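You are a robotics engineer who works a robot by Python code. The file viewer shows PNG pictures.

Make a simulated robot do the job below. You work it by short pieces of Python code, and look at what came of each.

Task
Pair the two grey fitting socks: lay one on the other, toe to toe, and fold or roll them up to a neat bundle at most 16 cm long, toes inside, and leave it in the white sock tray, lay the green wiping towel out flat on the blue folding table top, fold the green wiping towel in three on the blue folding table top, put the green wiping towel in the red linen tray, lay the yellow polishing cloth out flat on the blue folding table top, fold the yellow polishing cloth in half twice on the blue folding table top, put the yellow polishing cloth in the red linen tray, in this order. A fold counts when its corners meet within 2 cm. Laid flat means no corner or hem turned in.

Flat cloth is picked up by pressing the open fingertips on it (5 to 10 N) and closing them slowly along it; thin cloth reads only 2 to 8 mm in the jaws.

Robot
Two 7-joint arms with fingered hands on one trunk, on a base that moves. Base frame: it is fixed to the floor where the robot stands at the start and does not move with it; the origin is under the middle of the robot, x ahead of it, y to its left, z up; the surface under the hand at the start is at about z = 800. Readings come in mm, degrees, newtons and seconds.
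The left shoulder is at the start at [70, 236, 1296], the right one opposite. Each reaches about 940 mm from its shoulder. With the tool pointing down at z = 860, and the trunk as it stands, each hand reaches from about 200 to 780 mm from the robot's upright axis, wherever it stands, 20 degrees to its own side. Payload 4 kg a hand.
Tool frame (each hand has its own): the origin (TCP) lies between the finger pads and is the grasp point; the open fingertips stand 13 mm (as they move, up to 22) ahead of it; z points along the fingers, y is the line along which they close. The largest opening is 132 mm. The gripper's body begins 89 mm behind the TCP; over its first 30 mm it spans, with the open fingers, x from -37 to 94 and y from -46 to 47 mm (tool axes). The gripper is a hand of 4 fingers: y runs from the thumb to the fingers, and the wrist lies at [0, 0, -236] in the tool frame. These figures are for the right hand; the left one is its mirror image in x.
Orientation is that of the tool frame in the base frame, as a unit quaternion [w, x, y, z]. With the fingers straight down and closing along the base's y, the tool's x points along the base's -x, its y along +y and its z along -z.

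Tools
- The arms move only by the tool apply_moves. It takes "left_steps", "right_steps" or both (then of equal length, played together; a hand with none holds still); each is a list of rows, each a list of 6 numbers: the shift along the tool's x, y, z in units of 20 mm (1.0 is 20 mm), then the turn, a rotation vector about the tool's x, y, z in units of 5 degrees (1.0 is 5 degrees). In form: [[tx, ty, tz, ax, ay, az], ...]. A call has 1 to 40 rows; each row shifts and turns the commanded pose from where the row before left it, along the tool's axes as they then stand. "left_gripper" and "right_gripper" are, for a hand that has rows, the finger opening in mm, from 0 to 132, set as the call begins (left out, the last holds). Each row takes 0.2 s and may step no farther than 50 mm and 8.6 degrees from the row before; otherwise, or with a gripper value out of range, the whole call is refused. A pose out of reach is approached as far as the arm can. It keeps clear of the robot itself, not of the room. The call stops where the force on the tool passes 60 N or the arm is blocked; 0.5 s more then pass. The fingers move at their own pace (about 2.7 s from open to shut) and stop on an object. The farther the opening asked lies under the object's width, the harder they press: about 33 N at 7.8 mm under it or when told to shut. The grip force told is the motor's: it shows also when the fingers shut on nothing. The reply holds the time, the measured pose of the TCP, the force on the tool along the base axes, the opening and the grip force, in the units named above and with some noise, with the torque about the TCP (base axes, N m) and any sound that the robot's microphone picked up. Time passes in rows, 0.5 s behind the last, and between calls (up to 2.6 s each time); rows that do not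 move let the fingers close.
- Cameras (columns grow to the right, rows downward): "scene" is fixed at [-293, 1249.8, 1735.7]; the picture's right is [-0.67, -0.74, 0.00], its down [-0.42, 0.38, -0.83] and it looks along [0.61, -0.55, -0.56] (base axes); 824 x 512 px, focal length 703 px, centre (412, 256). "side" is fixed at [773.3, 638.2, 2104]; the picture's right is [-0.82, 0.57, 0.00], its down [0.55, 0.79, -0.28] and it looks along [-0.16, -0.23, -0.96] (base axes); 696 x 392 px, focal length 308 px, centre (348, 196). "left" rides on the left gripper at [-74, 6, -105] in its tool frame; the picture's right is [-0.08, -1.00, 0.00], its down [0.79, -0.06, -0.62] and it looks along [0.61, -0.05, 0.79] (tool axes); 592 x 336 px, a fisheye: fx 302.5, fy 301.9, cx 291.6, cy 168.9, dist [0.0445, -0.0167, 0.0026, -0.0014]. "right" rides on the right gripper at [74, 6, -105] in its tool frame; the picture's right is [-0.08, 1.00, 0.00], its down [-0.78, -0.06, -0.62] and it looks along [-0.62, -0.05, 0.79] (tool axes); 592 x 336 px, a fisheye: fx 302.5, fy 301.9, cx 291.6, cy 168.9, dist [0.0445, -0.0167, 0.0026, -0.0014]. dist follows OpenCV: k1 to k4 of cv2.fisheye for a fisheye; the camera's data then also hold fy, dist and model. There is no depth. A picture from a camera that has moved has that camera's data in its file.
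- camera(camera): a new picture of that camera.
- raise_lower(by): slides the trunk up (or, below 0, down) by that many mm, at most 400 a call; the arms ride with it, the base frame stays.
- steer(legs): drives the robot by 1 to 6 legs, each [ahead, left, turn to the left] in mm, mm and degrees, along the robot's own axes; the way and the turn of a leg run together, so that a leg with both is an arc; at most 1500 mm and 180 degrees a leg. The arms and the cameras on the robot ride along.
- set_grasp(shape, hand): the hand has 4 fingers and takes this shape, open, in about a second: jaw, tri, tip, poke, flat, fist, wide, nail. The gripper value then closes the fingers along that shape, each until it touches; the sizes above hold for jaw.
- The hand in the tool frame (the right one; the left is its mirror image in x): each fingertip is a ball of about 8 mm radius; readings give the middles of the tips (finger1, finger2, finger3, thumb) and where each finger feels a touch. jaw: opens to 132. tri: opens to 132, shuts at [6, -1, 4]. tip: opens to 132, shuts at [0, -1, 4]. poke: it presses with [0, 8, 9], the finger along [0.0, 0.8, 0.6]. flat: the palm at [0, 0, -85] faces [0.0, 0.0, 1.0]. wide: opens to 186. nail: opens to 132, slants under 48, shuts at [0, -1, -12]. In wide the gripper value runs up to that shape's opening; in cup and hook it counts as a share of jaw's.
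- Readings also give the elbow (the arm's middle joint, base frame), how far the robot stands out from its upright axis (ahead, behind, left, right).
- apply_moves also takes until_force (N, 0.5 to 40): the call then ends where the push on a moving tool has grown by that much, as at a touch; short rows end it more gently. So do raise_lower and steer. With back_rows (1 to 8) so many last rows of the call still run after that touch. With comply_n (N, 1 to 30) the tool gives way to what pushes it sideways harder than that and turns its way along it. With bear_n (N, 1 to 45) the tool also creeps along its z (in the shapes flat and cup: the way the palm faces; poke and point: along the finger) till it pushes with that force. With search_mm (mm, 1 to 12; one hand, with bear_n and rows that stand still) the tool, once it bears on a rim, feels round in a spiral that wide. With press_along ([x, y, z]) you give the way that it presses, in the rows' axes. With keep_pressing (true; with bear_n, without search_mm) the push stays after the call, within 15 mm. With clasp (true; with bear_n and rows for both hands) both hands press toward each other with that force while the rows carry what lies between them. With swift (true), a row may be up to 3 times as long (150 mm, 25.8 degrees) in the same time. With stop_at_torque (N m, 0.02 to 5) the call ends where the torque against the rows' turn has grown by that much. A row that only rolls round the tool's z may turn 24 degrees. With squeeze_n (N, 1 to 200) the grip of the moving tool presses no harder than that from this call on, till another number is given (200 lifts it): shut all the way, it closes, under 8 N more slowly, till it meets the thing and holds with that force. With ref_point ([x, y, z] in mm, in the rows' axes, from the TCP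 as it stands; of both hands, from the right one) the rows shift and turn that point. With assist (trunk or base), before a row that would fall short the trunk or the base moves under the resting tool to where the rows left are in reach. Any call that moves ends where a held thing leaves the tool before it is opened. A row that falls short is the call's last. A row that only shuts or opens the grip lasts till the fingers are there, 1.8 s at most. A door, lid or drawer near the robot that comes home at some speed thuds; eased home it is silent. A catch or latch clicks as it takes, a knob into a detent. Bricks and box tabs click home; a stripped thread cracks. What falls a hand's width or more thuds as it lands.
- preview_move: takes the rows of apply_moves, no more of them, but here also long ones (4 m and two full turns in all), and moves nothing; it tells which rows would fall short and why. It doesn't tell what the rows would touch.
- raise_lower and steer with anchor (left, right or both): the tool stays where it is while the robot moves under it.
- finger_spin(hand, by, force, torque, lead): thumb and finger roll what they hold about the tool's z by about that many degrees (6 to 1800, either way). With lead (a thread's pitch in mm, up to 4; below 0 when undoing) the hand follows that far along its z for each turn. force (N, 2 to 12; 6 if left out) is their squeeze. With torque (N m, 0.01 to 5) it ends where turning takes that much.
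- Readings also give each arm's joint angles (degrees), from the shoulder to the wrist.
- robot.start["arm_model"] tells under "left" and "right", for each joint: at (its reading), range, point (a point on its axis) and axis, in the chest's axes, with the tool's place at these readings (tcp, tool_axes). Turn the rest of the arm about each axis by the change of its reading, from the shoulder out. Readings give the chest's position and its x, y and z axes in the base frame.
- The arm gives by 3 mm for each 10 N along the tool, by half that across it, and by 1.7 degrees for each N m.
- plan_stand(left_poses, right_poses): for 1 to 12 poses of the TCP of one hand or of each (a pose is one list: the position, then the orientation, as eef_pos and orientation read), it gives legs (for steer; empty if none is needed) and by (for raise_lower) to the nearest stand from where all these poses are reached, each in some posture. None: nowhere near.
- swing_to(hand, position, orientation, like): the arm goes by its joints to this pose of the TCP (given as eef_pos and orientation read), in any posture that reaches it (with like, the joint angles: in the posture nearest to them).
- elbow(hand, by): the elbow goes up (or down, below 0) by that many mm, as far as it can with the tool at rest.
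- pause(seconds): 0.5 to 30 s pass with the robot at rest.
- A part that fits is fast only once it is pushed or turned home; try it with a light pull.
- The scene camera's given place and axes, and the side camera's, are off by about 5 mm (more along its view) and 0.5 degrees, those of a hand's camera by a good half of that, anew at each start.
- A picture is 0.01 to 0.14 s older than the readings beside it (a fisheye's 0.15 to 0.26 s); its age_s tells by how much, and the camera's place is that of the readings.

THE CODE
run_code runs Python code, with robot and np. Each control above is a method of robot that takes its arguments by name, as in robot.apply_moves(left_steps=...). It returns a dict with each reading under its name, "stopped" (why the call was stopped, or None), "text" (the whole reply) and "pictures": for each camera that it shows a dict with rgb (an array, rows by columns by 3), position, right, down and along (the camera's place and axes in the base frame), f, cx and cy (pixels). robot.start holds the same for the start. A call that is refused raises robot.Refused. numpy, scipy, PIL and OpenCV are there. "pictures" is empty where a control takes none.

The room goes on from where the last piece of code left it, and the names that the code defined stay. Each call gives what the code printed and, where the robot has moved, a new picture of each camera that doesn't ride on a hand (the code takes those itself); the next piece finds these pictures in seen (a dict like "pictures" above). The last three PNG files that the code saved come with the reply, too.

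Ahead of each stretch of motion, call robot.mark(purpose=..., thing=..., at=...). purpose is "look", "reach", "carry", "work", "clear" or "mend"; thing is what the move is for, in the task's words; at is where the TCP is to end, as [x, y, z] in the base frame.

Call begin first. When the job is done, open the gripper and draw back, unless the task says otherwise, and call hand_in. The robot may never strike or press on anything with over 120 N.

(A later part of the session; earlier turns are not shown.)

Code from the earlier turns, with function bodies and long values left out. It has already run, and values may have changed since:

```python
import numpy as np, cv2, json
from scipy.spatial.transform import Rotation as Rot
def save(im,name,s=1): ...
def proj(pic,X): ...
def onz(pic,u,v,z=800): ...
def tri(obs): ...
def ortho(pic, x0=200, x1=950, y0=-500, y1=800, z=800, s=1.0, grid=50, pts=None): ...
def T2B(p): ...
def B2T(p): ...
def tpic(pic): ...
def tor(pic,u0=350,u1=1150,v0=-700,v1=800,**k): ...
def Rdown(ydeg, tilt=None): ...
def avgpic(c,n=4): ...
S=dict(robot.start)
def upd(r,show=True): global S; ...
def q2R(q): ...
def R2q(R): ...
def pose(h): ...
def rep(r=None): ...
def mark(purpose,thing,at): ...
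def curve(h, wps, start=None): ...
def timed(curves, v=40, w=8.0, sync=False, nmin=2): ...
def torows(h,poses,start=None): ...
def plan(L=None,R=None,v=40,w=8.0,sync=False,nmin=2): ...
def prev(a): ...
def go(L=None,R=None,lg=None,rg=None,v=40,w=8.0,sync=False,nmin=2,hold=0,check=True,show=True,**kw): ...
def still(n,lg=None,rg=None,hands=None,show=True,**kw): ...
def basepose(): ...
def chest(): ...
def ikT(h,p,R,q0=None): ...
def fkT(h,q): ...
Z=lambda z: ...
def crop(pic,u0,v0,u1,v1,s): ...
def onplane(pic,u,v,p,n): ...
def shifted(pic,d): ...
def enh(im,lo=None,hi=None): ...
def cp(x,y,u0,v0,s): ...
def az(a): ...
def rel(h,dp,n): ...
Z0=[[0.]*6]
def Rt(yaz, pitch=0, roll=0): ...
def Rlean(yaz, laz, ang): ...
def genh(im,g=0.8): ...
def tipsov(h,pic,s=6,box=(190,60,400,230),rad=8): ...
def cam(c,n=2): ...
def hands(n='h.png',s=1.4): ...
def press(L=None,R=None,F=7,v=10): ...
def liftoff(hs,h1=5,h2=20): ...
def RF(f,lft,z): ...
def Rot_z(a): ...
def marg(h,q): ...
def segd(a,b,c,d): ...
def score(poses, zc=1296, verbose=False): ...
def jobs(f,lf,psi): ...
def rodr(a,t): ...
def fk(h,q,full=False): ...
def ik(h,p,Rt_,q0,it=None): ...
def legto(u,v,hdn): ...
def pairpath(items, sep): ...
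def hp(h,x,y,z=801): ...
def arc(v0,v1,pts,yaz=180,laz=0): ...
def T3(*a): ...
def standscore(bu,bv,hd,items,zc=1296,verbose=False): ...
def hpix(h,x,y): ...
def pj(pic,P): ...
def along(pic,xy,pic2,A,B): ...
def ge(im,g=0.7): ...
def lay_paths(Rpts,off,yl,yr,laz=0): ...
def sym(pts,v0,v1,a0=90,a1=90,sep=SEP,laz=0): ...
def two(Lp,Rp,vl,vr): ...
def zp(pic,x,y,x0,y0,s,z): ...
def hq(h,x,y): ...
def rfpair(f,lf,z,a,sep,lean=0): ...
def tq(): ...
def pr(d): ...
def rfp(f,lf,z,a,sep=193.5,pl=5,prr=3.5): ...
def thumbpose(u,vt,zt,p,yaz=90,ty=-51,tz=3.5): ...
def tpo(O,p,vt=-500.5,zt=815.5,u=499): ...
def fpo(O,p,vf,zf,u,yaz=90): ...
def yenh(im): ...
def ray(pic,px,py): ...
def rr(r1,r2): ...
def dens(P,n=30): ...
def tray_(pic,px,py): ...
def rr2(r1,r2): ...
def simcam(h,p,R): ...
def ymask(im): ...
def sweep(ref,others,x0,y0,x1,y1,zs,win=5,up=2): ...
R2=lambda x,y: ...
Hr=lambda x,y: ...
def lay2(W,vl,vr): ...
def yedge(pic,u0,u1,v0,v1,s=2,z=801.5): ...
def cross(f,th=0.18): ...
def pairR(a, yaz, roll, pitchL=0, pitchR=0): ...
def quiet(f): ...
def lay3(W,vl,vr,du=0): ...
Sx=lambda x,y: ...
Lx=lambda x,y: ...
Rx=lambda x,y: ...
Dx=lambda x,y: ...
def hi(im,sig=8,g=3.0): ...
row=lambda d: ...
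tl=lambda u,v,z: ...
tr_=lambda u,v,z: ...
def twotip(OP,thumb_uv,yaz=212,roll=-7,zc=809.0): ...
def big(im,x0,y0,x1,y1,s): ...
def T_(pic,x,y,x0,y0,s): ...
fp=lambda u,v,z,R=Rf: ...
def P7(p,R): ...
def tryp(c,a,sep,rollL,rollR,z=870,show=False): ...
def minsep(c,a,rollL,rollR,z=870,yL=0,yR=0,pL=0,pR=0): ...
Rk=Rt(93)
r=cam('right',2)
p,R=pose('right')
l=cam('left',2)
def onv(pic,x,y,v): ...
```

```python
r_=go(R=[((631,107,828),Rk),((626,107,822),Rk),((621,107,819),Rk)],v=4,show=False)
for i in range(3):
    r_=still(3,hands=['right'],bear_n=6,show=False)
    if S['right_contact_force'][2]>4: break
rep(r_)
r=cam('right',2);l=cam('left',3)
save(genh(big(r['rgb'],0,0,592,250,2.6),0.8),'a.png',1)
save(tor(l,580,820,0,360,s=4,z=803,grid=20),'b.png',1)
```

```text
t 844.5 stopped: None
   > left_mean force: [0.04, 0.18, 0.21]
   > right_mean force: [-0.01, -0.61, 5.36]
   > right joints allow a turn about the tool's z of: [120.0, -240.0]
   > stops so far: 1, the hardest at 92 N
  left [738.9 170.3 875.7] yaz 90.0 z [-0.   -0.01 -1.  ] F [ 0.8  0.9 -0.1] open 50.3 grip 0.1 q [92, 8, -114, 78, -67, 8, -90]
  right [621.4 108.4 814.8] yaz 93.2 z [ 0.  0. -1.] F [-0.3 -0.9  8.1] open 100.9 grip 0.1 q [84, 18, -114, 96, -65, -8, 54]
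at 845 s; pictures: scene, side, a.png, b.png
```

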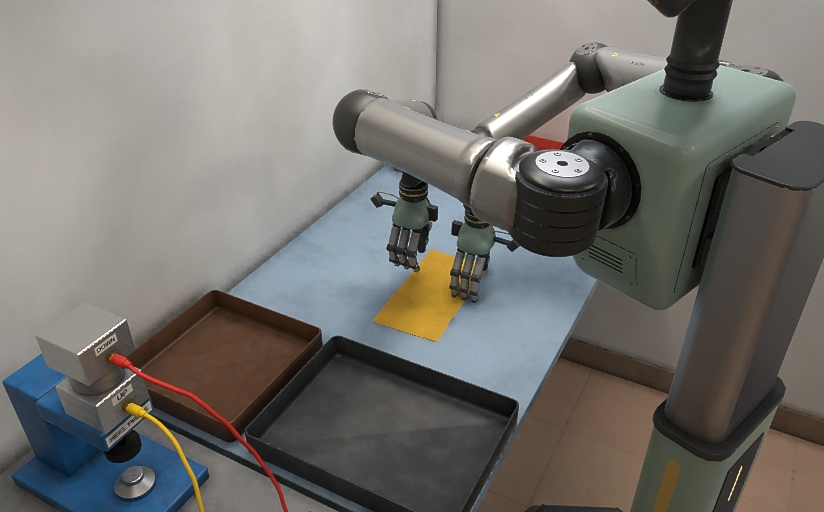

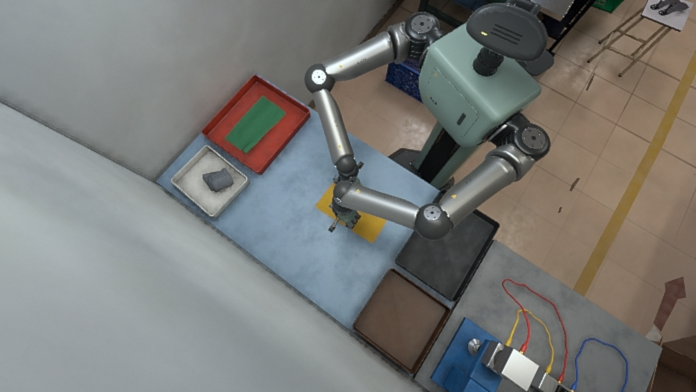

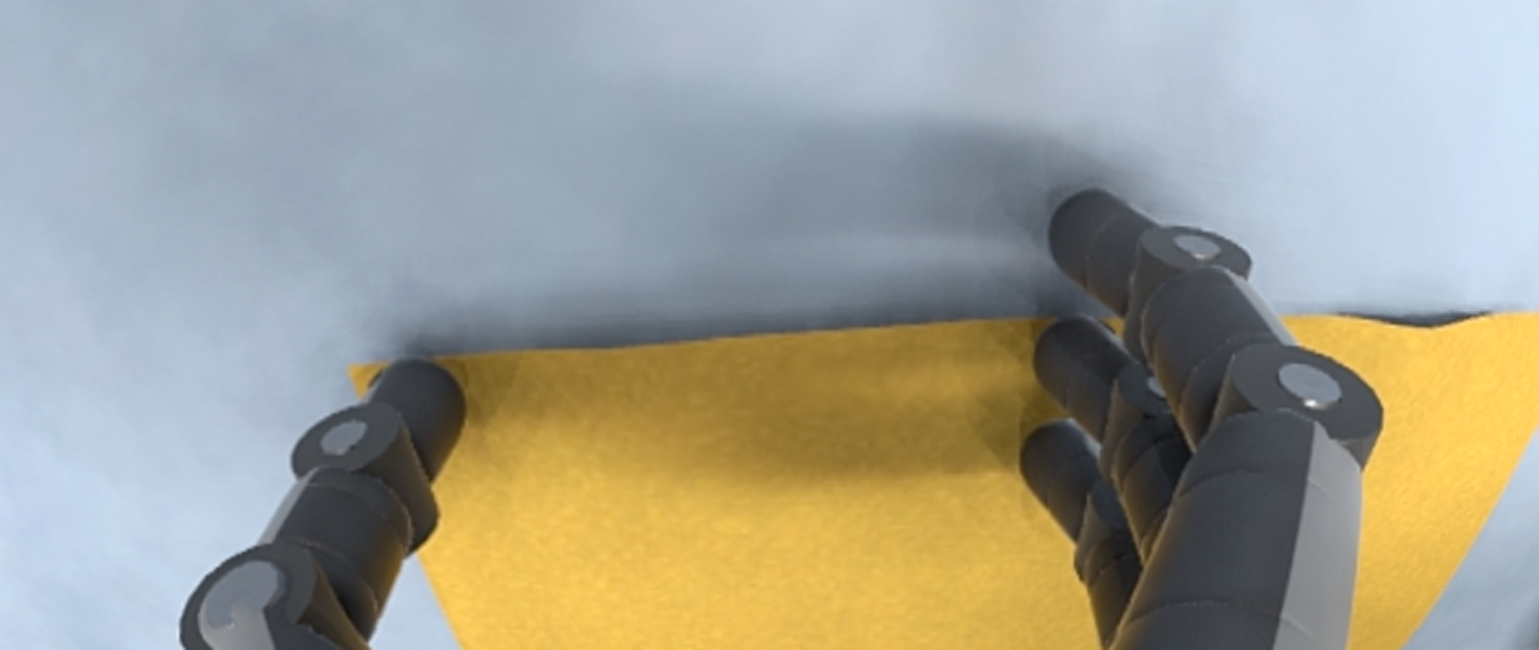

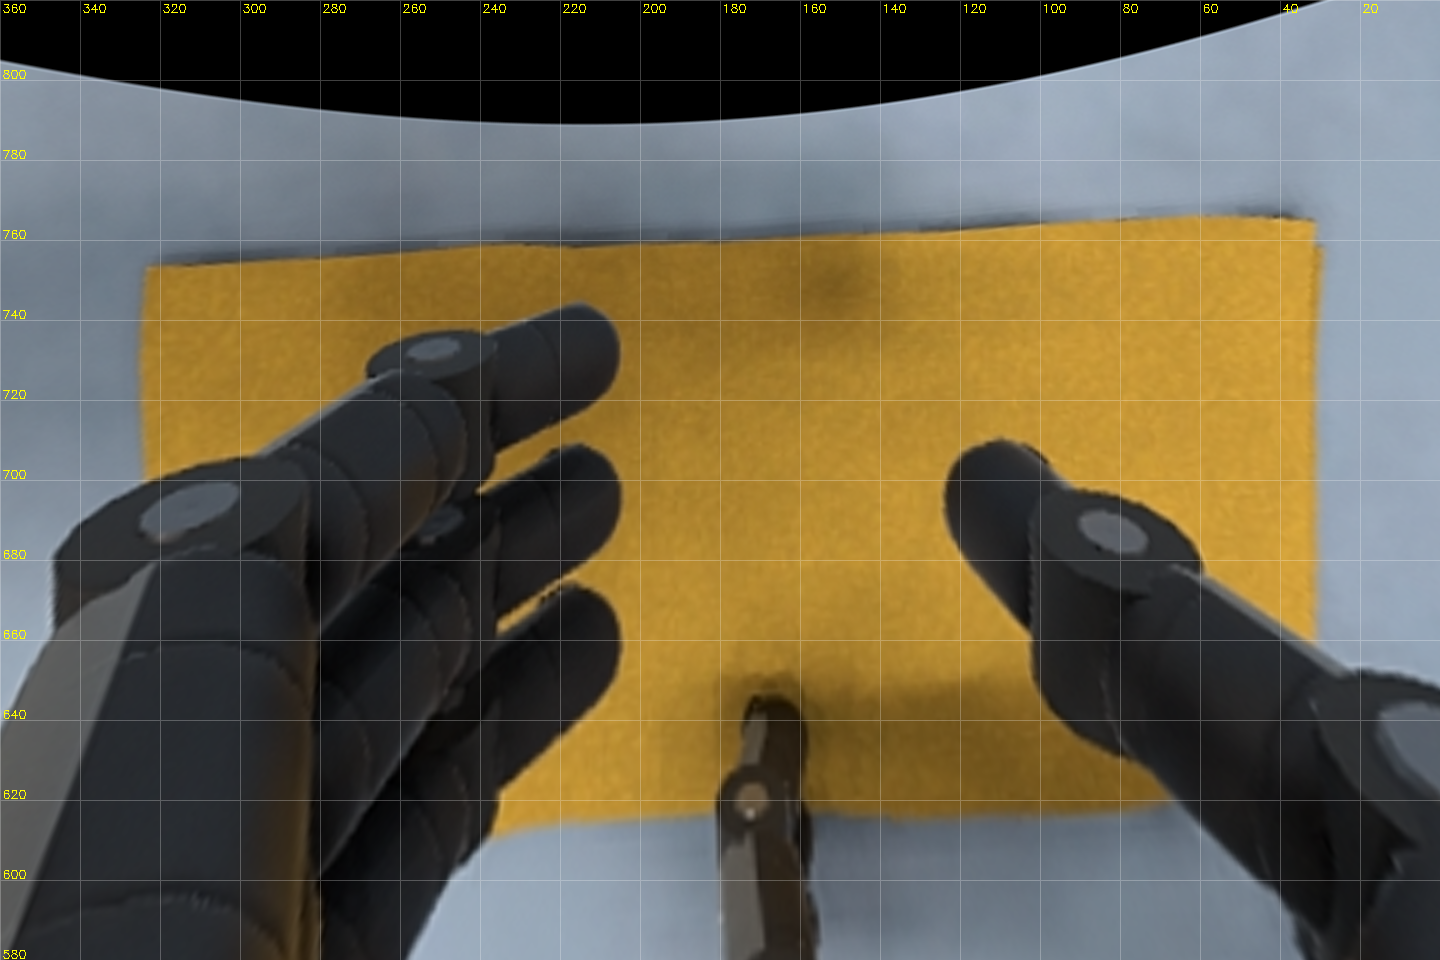

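```python
mark('reach','yellow polishing cloth',(731,178,845))
p,R=pose('right')
RL2=Rlean(92.3,182.3,0.5)@Rot.from_euler('x',-0.6,degrees=True).as_matrix();RR2=Rlean(92.3,2.3,4)@Rot.from_euler('x',-0.6,degrees=True).as_matrix()
r_=upd(robot.apply_moves(right_steps=rel('right',Z(18),3)),False)
r_=go(L=[((734,178,850),RL2)],R=[((624,150,846),RR2),((628,174,850),RR2)],rg=50,v=20,hold=2,sync=True)
l=cam('left',4);r=cam('right',4)
save(tor(l,580,820,0,360,s=4,z=803,grid=20),'a.png',1)
save(tor(r,580,820,0,360,s=4,z=803,grid=20),'b.png',1)
```

```text
Traceback (most recent call last):
  File "code336", line 5, in <module>
    r_=go(L=[((734,178,850),RL2)],R=[((624,150,846),RR2),((628,174,850),RR2)],rg=50,v=20,hold=2,sync=True)
  File "code7", line 74, in go
    a=plan(L,R,v,w,sync,nmin)
  File "code7", line 65, in plan
    tp=timed(cv,v,w,sync,nmin)
  File "code7", line 46, in timed
    m=np.max(list(cs.values()),0);cs={h:m for h in cs}
ValueError: setting an array element with a sequence. The requested array has an inhomogeneous shape after 1 dimensions. The detected shape was (2,) + inhomogeneous part.
at 846 s; pictures: scene, side
```

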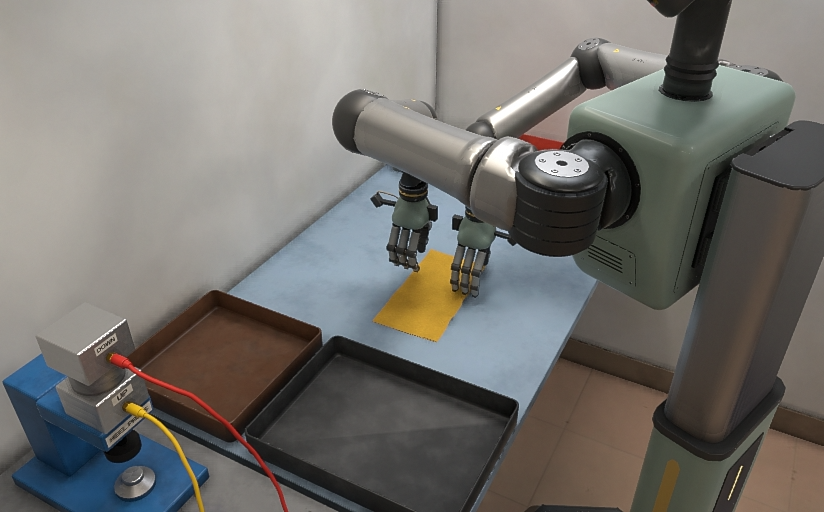

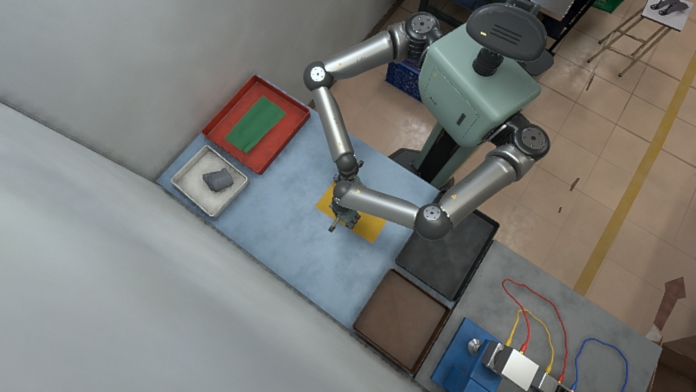

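```python
r_=go(L=[((734,178,850),RL2)],R=[((624,150,846),RR2),((628,174,850),RR2)],rg=50,v=20,hold=2)
l=cam('left',4);r=cam('right',4)
save(tor(l,580,820,0,360,s=4,z=803,grid=20),'a.png',1)
save(tor(r,580,820,0,360,s=4,z=803,grid=20),'b.png',1)
```

```text
t 848.1 stopped: None
   > left_mean force: [0.15, 0.01, 0.16]
   > right_mean force: [0.01, 0.13, 0.06]
   > left joints allow a turn about the tool's z of: [30.0, -270.0]
   > right joints allow a turn about the tool's z of: [60.0, -250.0]
   > stops so far: 1, the hardest at 92 N
  left [734.3 176.6 850.7] yaz 92.5 z [-0.02  0.01 -1.  ] F [ 0.1 -0.9 -0.2] open 50.3 grip 0.0 q [90, 8, -115, 76, -66, 6, -88]
  right [628.8 173.  850.7] yaz 92.1 z [ 0.07  0.01 -1.  ] F [-0.2  0.5 -1. ] open 50.2 grip 0.0 q [86, 12, -109, 99, -69, -11, 65]
at 848 s; pictures: scene, side, a.png, b.png
```

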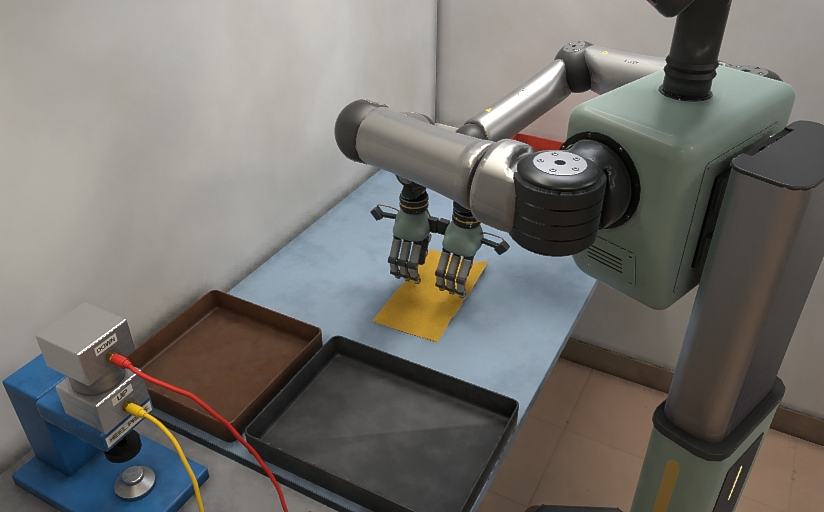

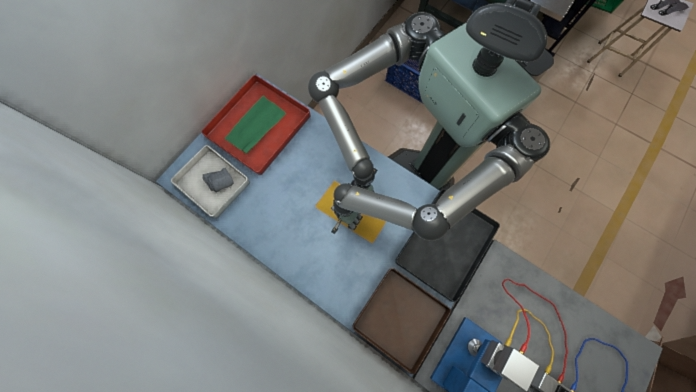

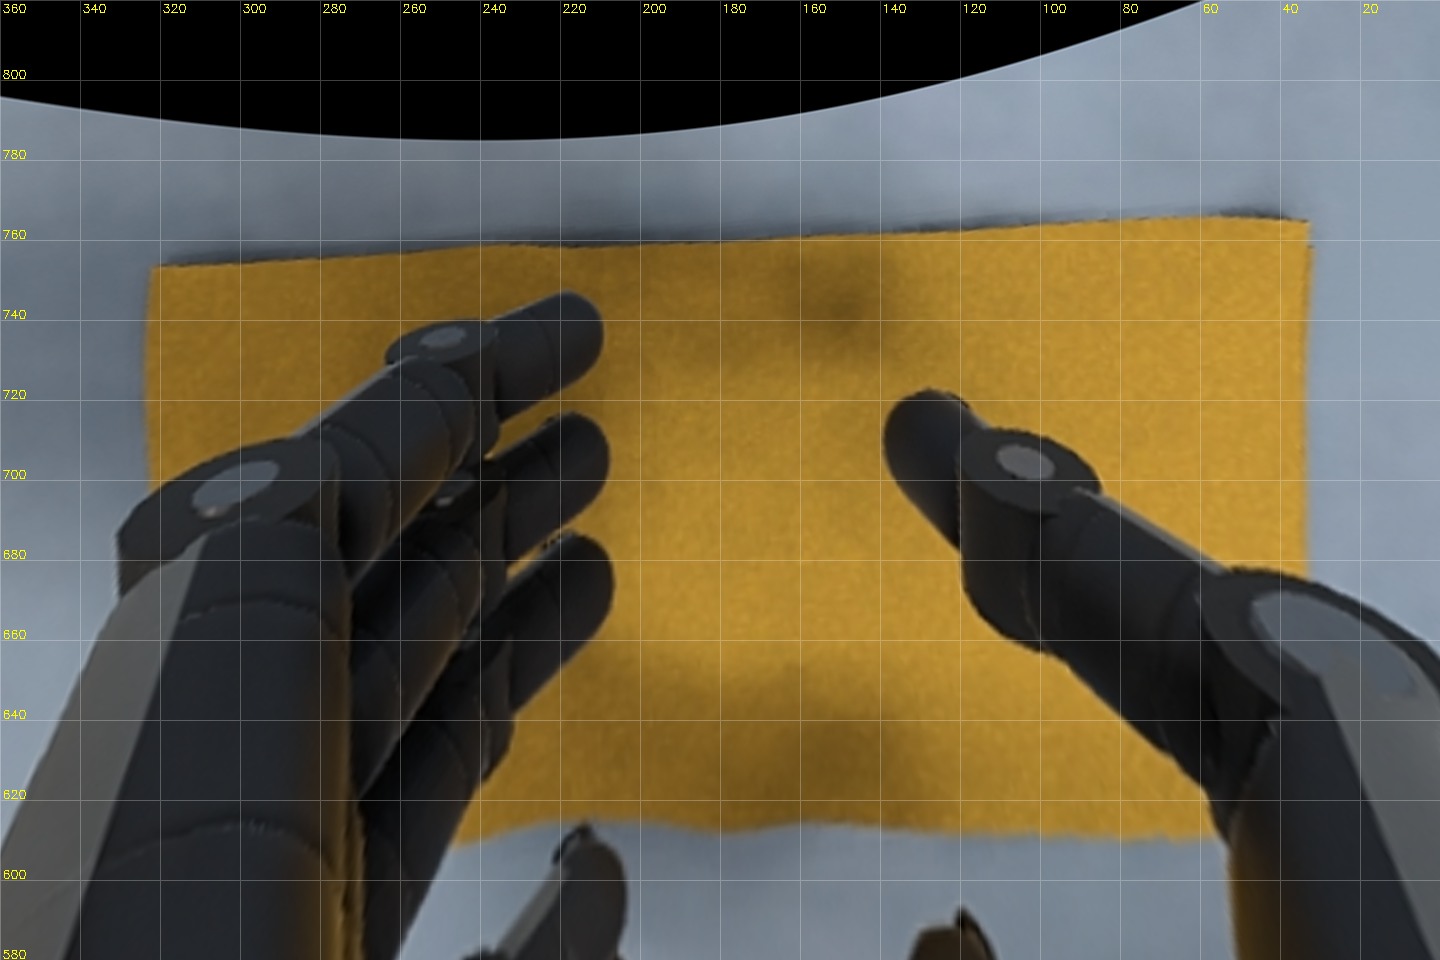

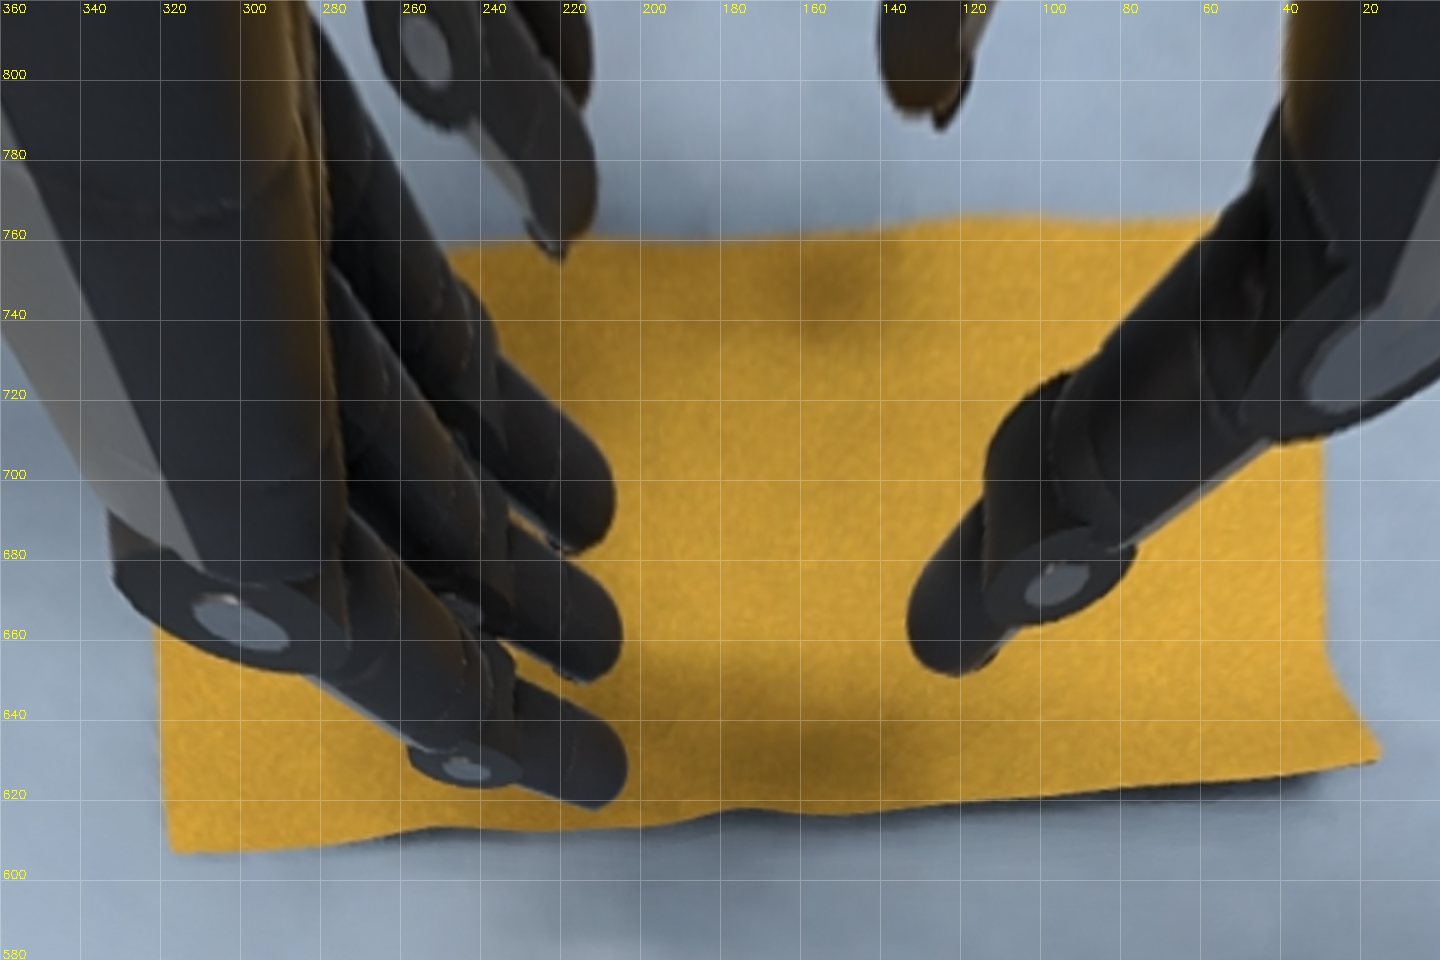

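```python
mark('reach','yellow polishing cloth',(731,177,815))
press(L=((732,177.6,820),RL2),R=((630.5,173.3,820),RR2),F=7,v=10)
r_=still(3,hands=['left','right'],bear_n=7,show=False);rep(r_);tq()
for h in ['left','right']:
    p,R=pose(h);print(h,[(p+R@np.array(t)).round(1) for t in S[h+'_fingertips']],S.get(h+'_touch'))
l,r=hands('h.png')
```

```text
t 850.7 stopped: None
   > left_mean force: [0.08, 0.16, 1.67]
   > right_mean force: [0.17, -0.09, 3.27]
   > right_touch: [[28.1, 32.4, 13.9], -, -, -]
   > left joints allow a turn about the tool's z of: [0.0, -270.0]
   > right joints allow a turn about the tool's z of: [0.0, -250.0]
   > stops so far: 1, the hardest at 92 N
  left [731.3 178.  814.5] yaz 91.8 z [-0.    0.01 -1.  ] F [-0.   1.1  5.5] open 50.8 grip 0.0 q [86, 6, -117, 73, -63, 4, -90]
  right [631.6 174.8 815.6] yaz 92.5 z [ 0.06  0.01 -1.  ] F [ 0.2 -0.8  8.2] open 50.2 grip 0.0 q [83, 10, -112, 95, -65, -12, 61]
left torque in tool axes [-0.1   0.04  0.02]
right torque in tool axes [-0.06  0.15  0.02]
t 851.6 stopped: None
   > left_mean force: [-0.57, -0.08, 7.38]
   > right_mean force: [0.59, -0.31, 7.29]
   > right_touch: [[27.8, 32.9, 14.4], -, -, -]
   > left joints allow a turn about the tool's z of: [0.0, -270.0]
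   > right joints allow a turn about the tool's z of: [0.0, -250.0]
   > stops so far: 1, the hardest at 92 N
  left [731.3 178.1 814.7] yaz 91.9 z [-0.    0.02 -1.  ] F [-0.6  0.2  8.4] open 49.8 grip 0.0 q [86, 6, -117, 73, -63, 4, -90]
  right [631.7 174.8 815.7] yaz 92.5 z [ 0.06  0.01 -1.  ] F [ 1.4 -0.9  8. ] open 49.5 grip 0.0 q [83, 10, -112, 95, -65, -12, 61]
left tq [-0.22 -0.08 -0.02] Fz 8.4 tips [[-23.3, 33.4, 3.8], [0.1, 32.9, 4.3], [22.8, 33.3, 5.0], [-0.6, -34.6, 3.2]]
right tq [-0.08  0.16  0.05] Fz 8.0 tips [[23.1, 33.2, 5.1], [0.2, 33.3, 5.7], [-22.3, 32.6, 4.7], [0.2, -34.4, 4.0]]
left [array([753.5, 212.3, 811.4]), array([730.1, 211.1, 811. ]), array([707.4, 210.7, 810.3]), array([733.1, 143.6, 810.9])] [None, None, None, [-6.3, -15.7, 15.2]]
right [array([607.5, 207. , 809.5]), array([630.4, 208.1, 810.4]), array([652.8, 208.4, 812.8]), array([633.2, 140.5, 811.3])] [[27.8, 32.9, 14.4], None, None, None]
at 852 s; pictures: scene, side, h.png
```

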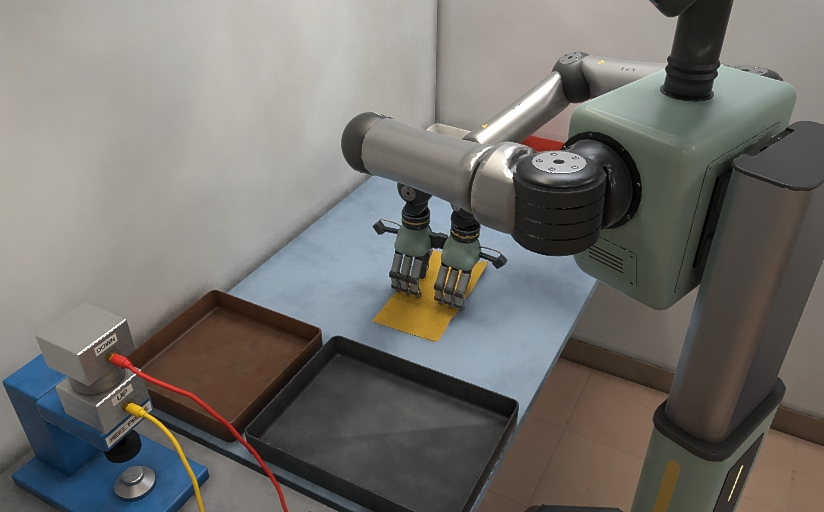

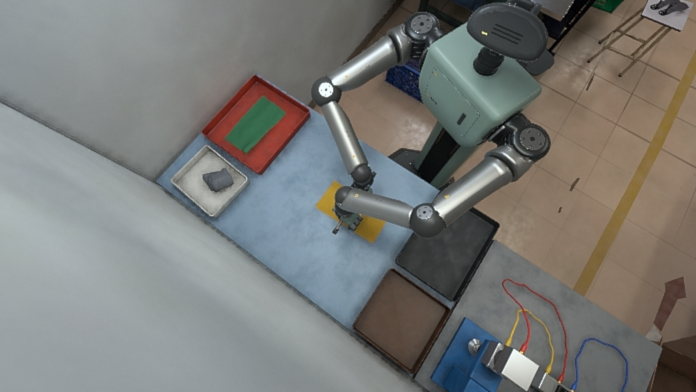

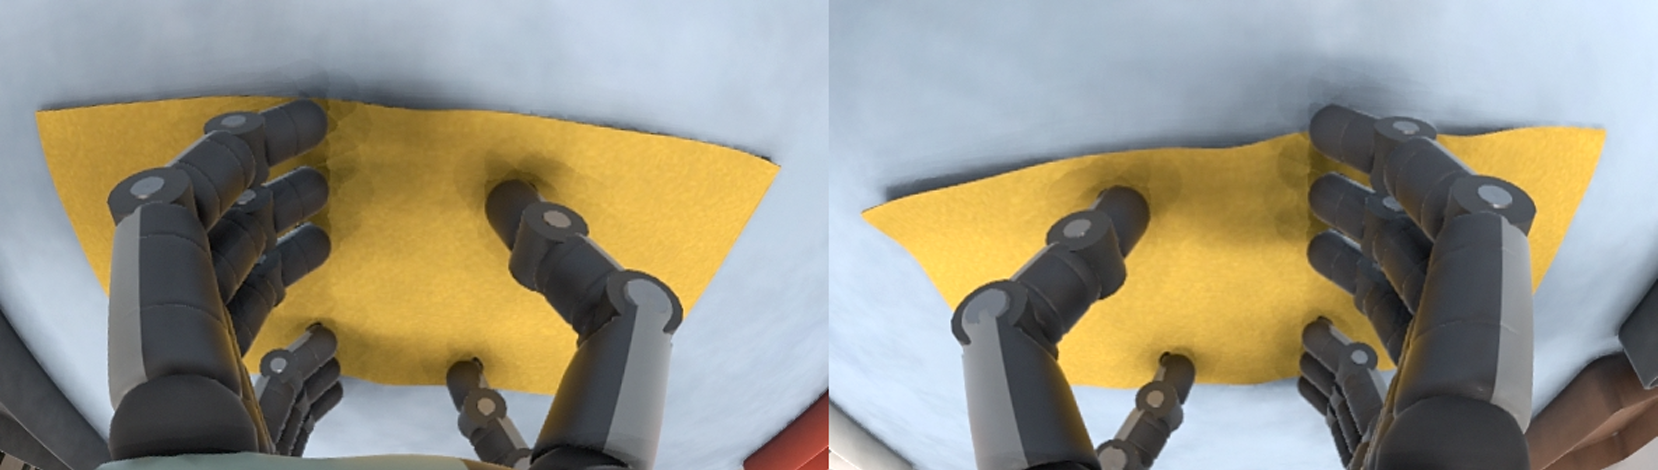

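```python
def tqm(n=12):
    out={h:[] for h in ['left','right']};tips={h:[] for h in out}
    for i in range(n):
        x=robot.camera(camera='side')
        for h in out:
            R=q2R(x[h+'_orientation']);out[h].append(np.r_[R.T@np.array(x[h+'_ft_torque']),x[h+'_contact_force'][2]]);tips[h].append(x[h+'_fingertips'])
    for h in out:
        a=np.array(out[h]);print(h,'tq',a.mean(0).round(3),'sd',a.std(0).round(3),'load centre x,y',(a[:,1].mean()/a[:,3].mean()*1000).round(1),(-a[:,0].mean()/a[:,3].mean()*1000).round(1))
        print('   tips',np.mean(tips[h],0).round(1).tolist(),x.get(h+'_touch'))
try: tqm()
except Exception as e:
    x=robot.camera(camera='side');print(e,list(x.keys()))
```

```text
'left_orientation' ['stopped', 'text', 'taken', 'pictures']
at 852 s; pictures: none, as the robot has not moved
```

```python
px=lambda d:Rot.from_euler('x',-d,degrees=True).as_matrix()
RL2=Rlean(92.3,182.3,0.0)@px(1.2);RR2=Rlean(92.3,2.3,1.0)@px(1.1)
pL,RLc=pose('left');pR,RRc=pose('right')
r_=go(L=[(pL+Z(4),RLc),((734,177.6,818.5),RL2)],R=[(pR+Z(4),RRc),((627.5,173.3,818.5),RR2)],v=4,sync=True,show=False)
acc={'left':[],'right':[]}
for i in range(4):
    r_=still(2,hands=['left','right'],bear_n=7,show=False)
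    for h in acc: acc[h].append(np.r_[q2R(S[h+'_orientation']).T@np.array(S[h+'_ft_torque']),S[h+'_contact_force'][2]])
    if i>=1 and all(acc[h][-2][3]>5 for h in acc): break
rep(r_)
for h in acc:
    print(h,np.round(acc[h],2).tolist())
    p,R=pose(h);print(h,[(p+R@np.array(t)).round(1) for t in S[h+'_fingertips']],S.get(h+'_touch'))
l,r=hands('h.png')
```

```text
t 855.0 stopped: None
   > left_mean force: [-0.18, 0.89, 8.09]
   > right_mean force: [-0.1, -0.33, 8.42]
   > left joints allow a turn about the tool's z of: [10.0, -270.0]
   > right joints allow a turn about the tool's z of: [10.0, -250.0]
   > stops so far: 1, the hardest at 92 N
  left [734.5 177.9 815. ] yaz 92.5 z [ 0.    0.01 -1.  ] F [0.6 1.4 7.5] open 49.1 grip 0.1 q [83, 8, -111, 72, -68, 0, -93]
  right [627.8 172.9 814.8] yaz 92.0 z [ 0.03  0.01 -1.  ] F [-1.5 -0.4  8.1] open 49.3 grip 0.0 q [83, 10, -111, 94, -67, -10, 61]
left [[-0.08, 0.0, -0.01, 7.5], [-0.04, -0.02, 0.02, 7.5]]
left [array([756.7, 211.6, 809.7]), array([733.2, 210.4, 809.5]), array([710.3, 210.2, 810.5]), array([736.3, 144.4, 810.1])] [None, None, None, [-6.3, -15.7, 15.2]]
right [[0.07, 0.04, 0.02, 9.1], [0.16, 0.0, -0.0, 8.1]]
right [array([604.3, 205.4, 809.3]), array([626.8, 205.7, 810.1]), array([649. , 206.3, 811.1]), array([629. , 138.6, 809.9])] [[27.6, 32.8, 13.6], None, None, None]
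at 855 s; pictures: scene, side, h.png
```

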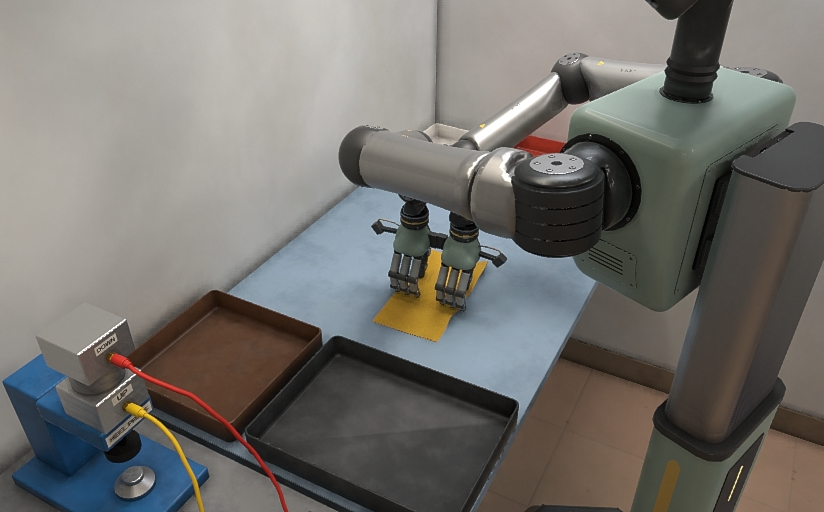

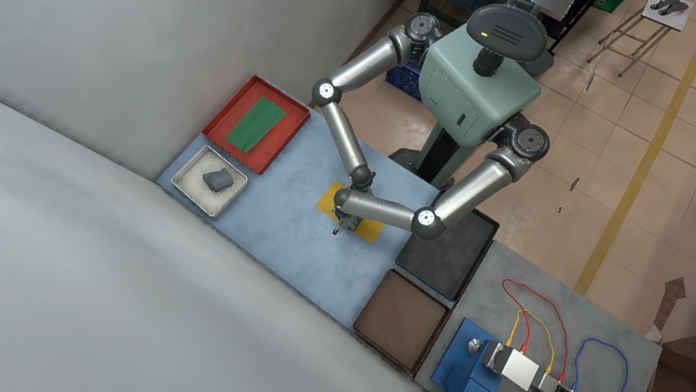

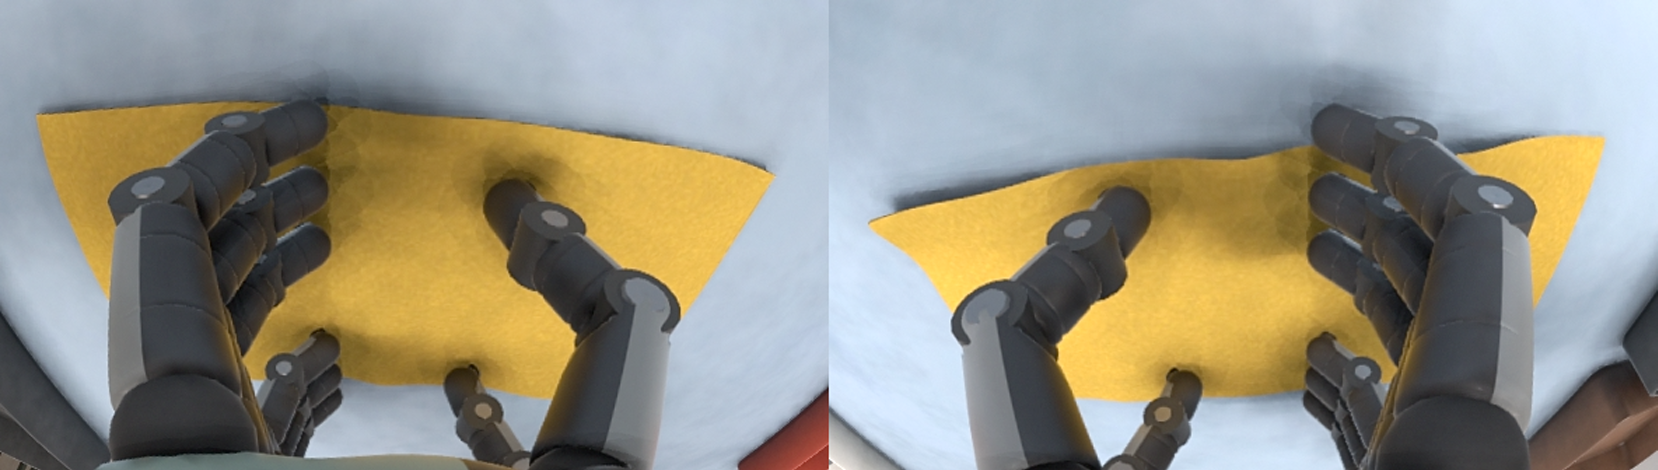

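```python
mark('work','yellow polishing cloth',(734,178,815))
RR2=Rlean(92.3,2.3,0.4)@px(0.8)
r_=upd(robot.apply_moves(left_steps=Z0*2,right_steps=[[0,0,0,0.3/5,0,0]]+[[0,0,0,0,0.6/5,0]],bear_n=7.5),False)
print(pose('right')[1][:,2].round(3),q2R(S['right_orientation']).T@np.array(S['right_ft_torque']))
r_=still(15,lg=0,rg=0,bear_n=7.5,squeeze_n=7)
for h in ['left','right']: print(S[h+'_fingertips'])
l=cam('left',3);r=cam('right',3);sc=cam('scene',3)
save(genh(np.hstack([l['rgb'],r['rgb']]),0.8),'h.png',1.4)
save(hi(tor(l,580,820,0,360,s=4,z=803,grid=20),12,1.5),'a.png',1)
save(genh(big(sc['rgb'],360,230,510,350,8),0.8),'b.png',1)
```

```text
[ 0.018  0.009 -1.   ] [ 0.17811141 -0.01409444 -0.01332939]
t 859.2 stopped: None
   > left_mean force: [-0.56, 0.36, 7.81]
   > right_mean force: [0.39, 0.03, 7.52]
   > left joints allow a turn about the tool's z of: [0.0, -270.0]
   > right joints allow a turn about the tool's z of: [0.0, -250.0]
   > stops so far: 1, the hardest at 92 N
  left [733.7 176.6 816.2] yaz 92.3 z [-0.    0.01 -1.  ] F [-0.6  0.6  7. ] open 2.2 grip 6.9 q [83, 8, -111, 72, -68, 0, -93]
  right [628.3 173.3 816.1] yaz 92.4 z [ 0.01  0.01 -1.  ] F [0.6 0.4 4.6] open 0.1 grip 6.8 q [83, 10, -111, 93, -67, -9, 61]
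[[-23.5, 0.2, 5.5], [-1.0, 5.2, 4.9], [23.6, 4.8, 5.4], [0.3, -17.5, 4.3]]
[[23.5, -4.8, 3.1], [-0.1, 6.5, 5.5], [-23.5, 0.9, 5.5], [-0.1, -12.4, 3.8]]
at 859 s; pictures: scene, side, h.png, a.png, b.png
```

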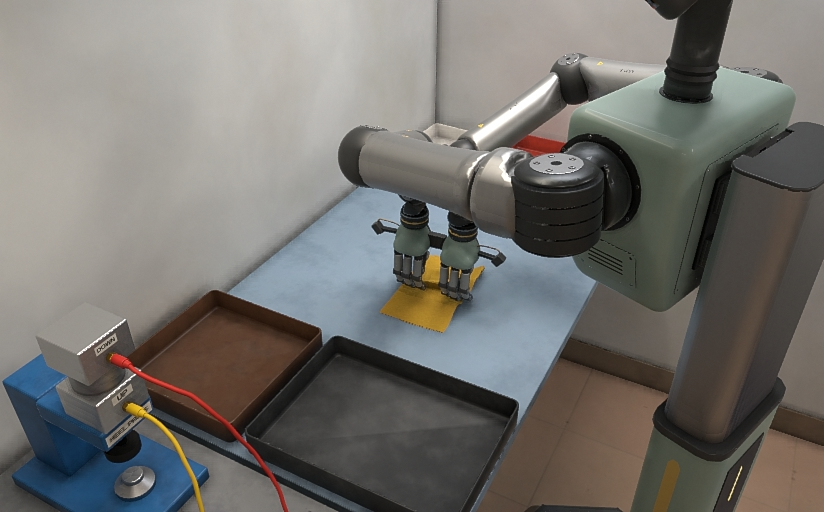

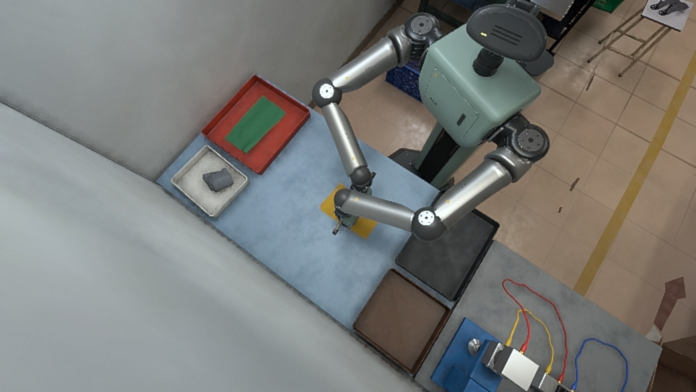

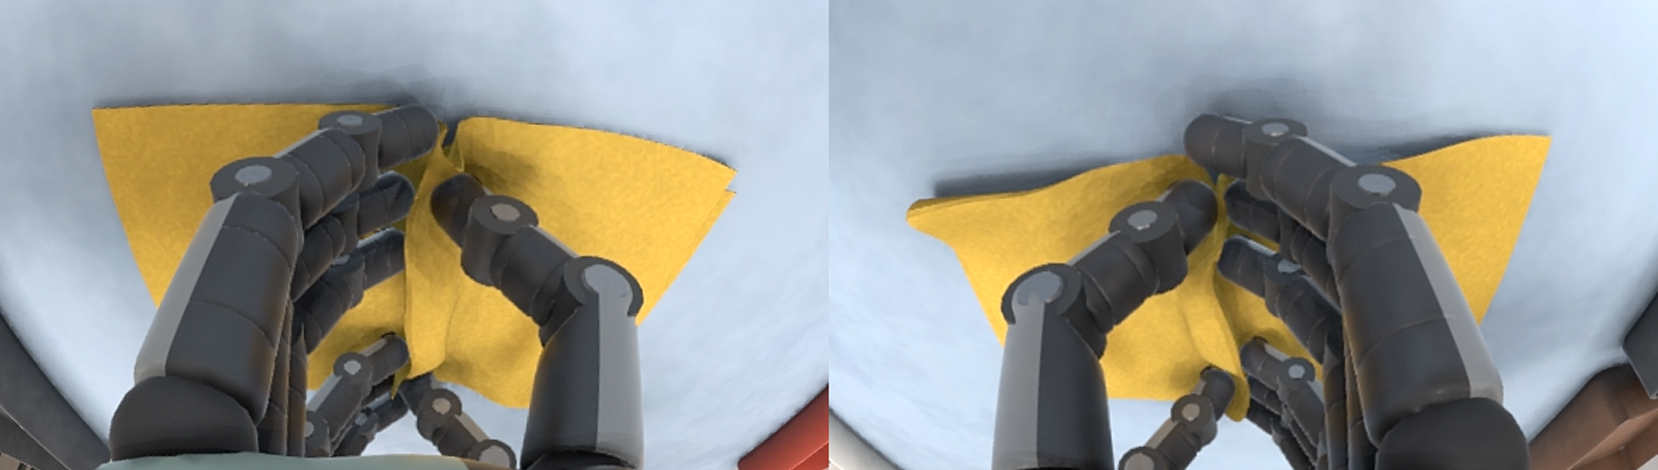

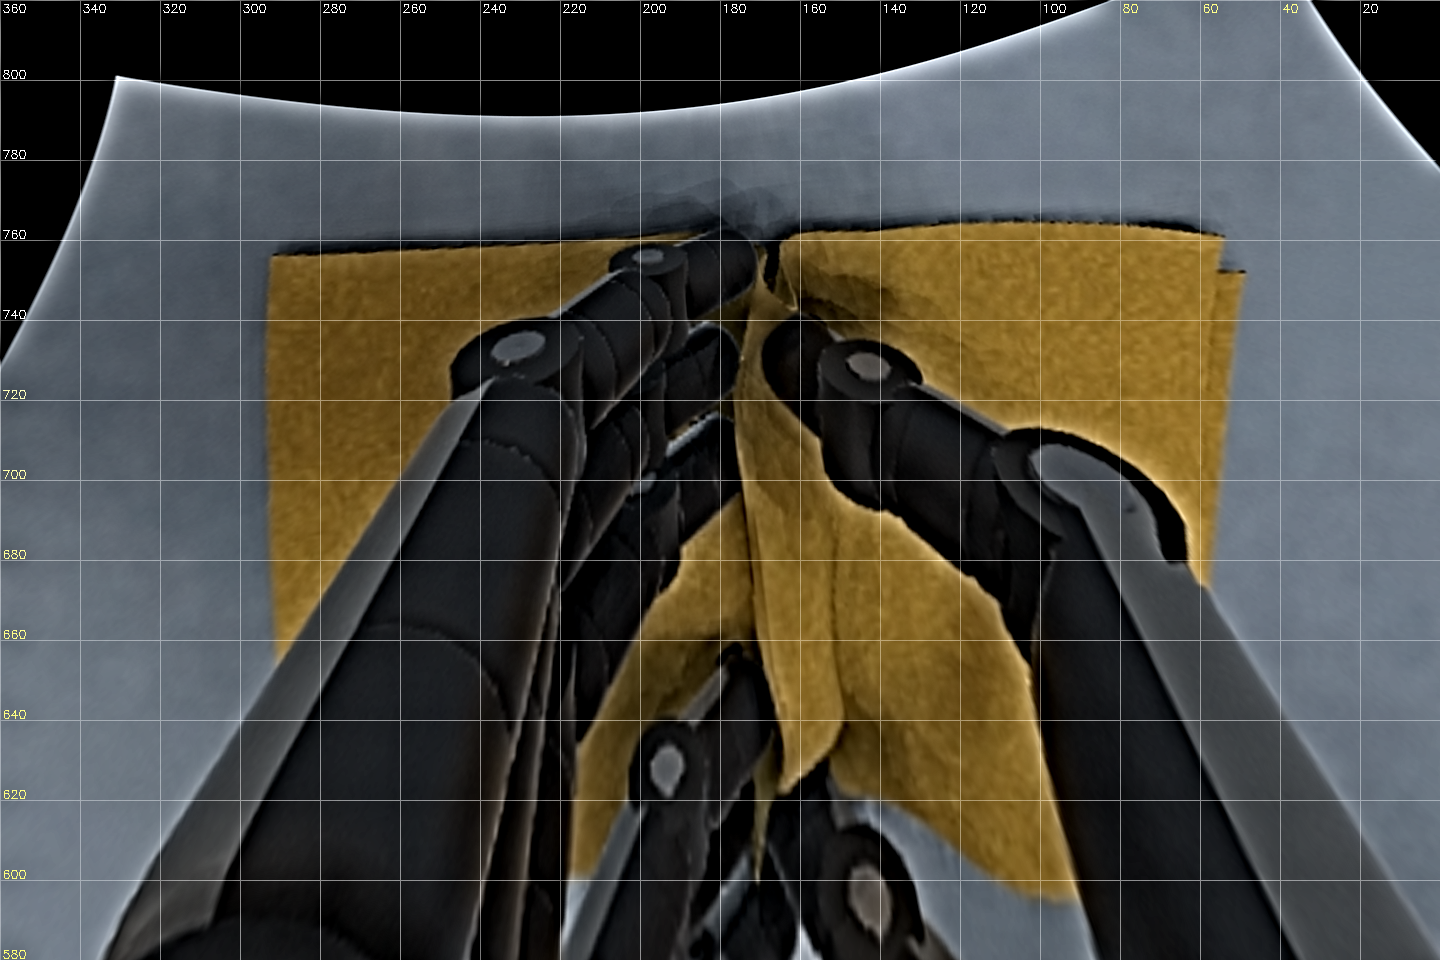

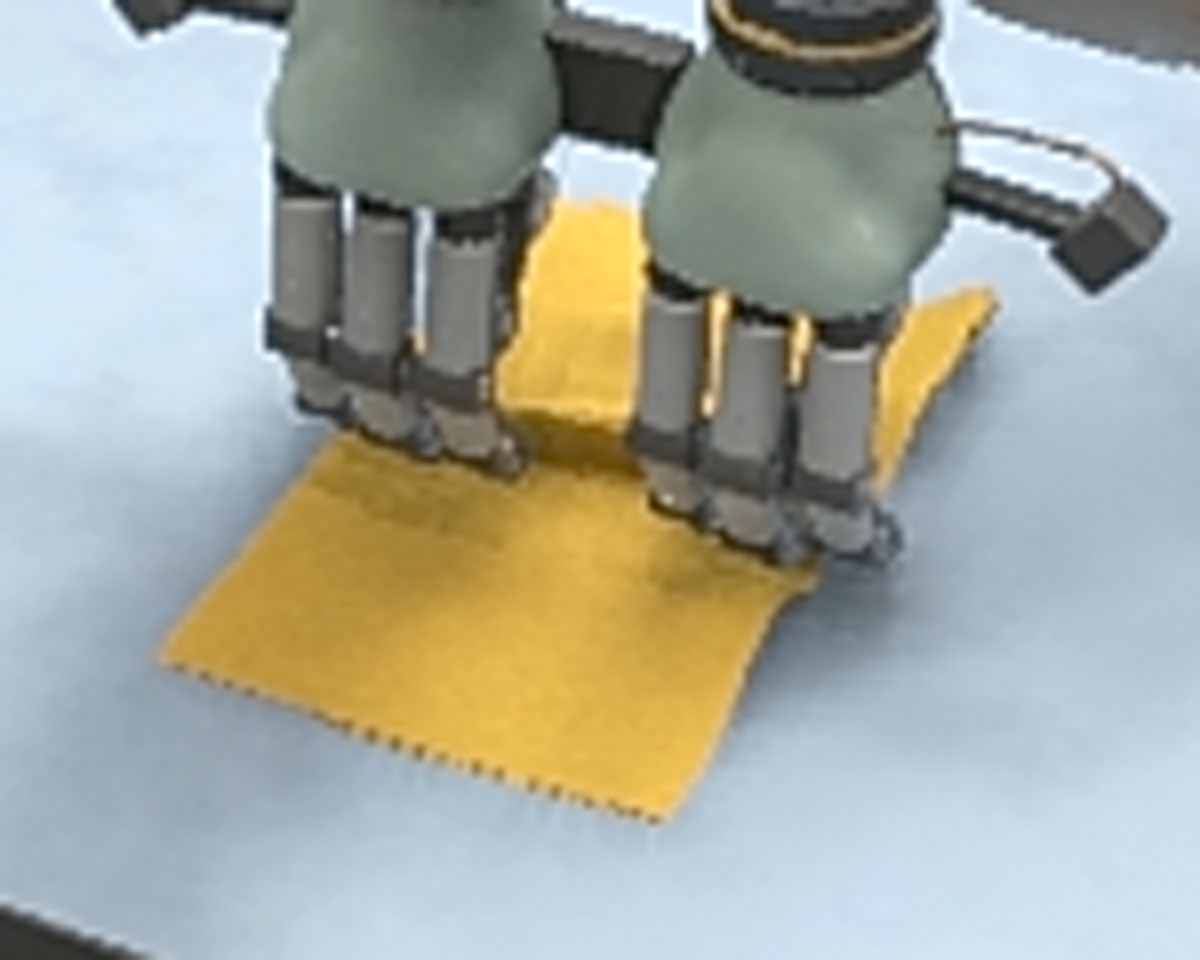

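```python
mark('work','yellow polishing cloth',(734,177,845))
r_=still(3,lg=0,rg=0,squeeze_n=12,show=False)
r_=liftoff(['left','right'],5,22)
for h in ['left','right']: print(S[h+'_fingertips'])
l=cam('left',3);r=cam('right',3);sc=cam('scene',3);sd=cam('side',3)
save(genh(np.hstack([l['rgb'],r['rgb']]),0.8),'h.png',1.4)
save(hi(tor(l,580,820,0,360,s=4,z=803,grid=20),12,1.5),'a.png',1)
s0=robot.start['pictures']['side']
save(np.hstack([tor(s0,-1000,400,-700,1000,s=0.5,z=0,grid=200),tor(sd,-1000,400,-700,1000,s=0.5,z=0,grid=200)]),'b.png',1)
```

```text
t 862.9 stopped: None
   > left joints allow a turn about the tool's z of: [0.0, -270.0]
   > right joints allow a turn about the tool's z of: [0.0, -250.0]
   > stops so far: 1, the hardest at 92 N
  left [733.6 178.1 840. ] yaz 92.4 z [-0.    0.01 -1.  ] F [-1.2  0.2  0.8] open 0.0 grip 12.2 q [85, 9, -109, 75, -70, 1, -91]
  right [628.6 172.6 841.1] yaz 92.2 z [ 0.01  0.01 -1.  ] F [ 1.6  0.1 -0.2] open 0.1 grip 12.2 q [85, 11, -109, 96, -70, -8, 63]
[[-23.1, -2.8, 3.4], [-1.0, 5.2, 4.9], [23.3, 0.2, 3.9], [-0.3, -14.4, 2.6]]
[[22.4, -6.1, 2.0], [0.1, 5.9, 6.2], [-22.7, -1.7, 5.4], [-0.3, -12.6, 2.9]]
at 863 s; pictures: scene, side, h.png, a.png, b.png
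```

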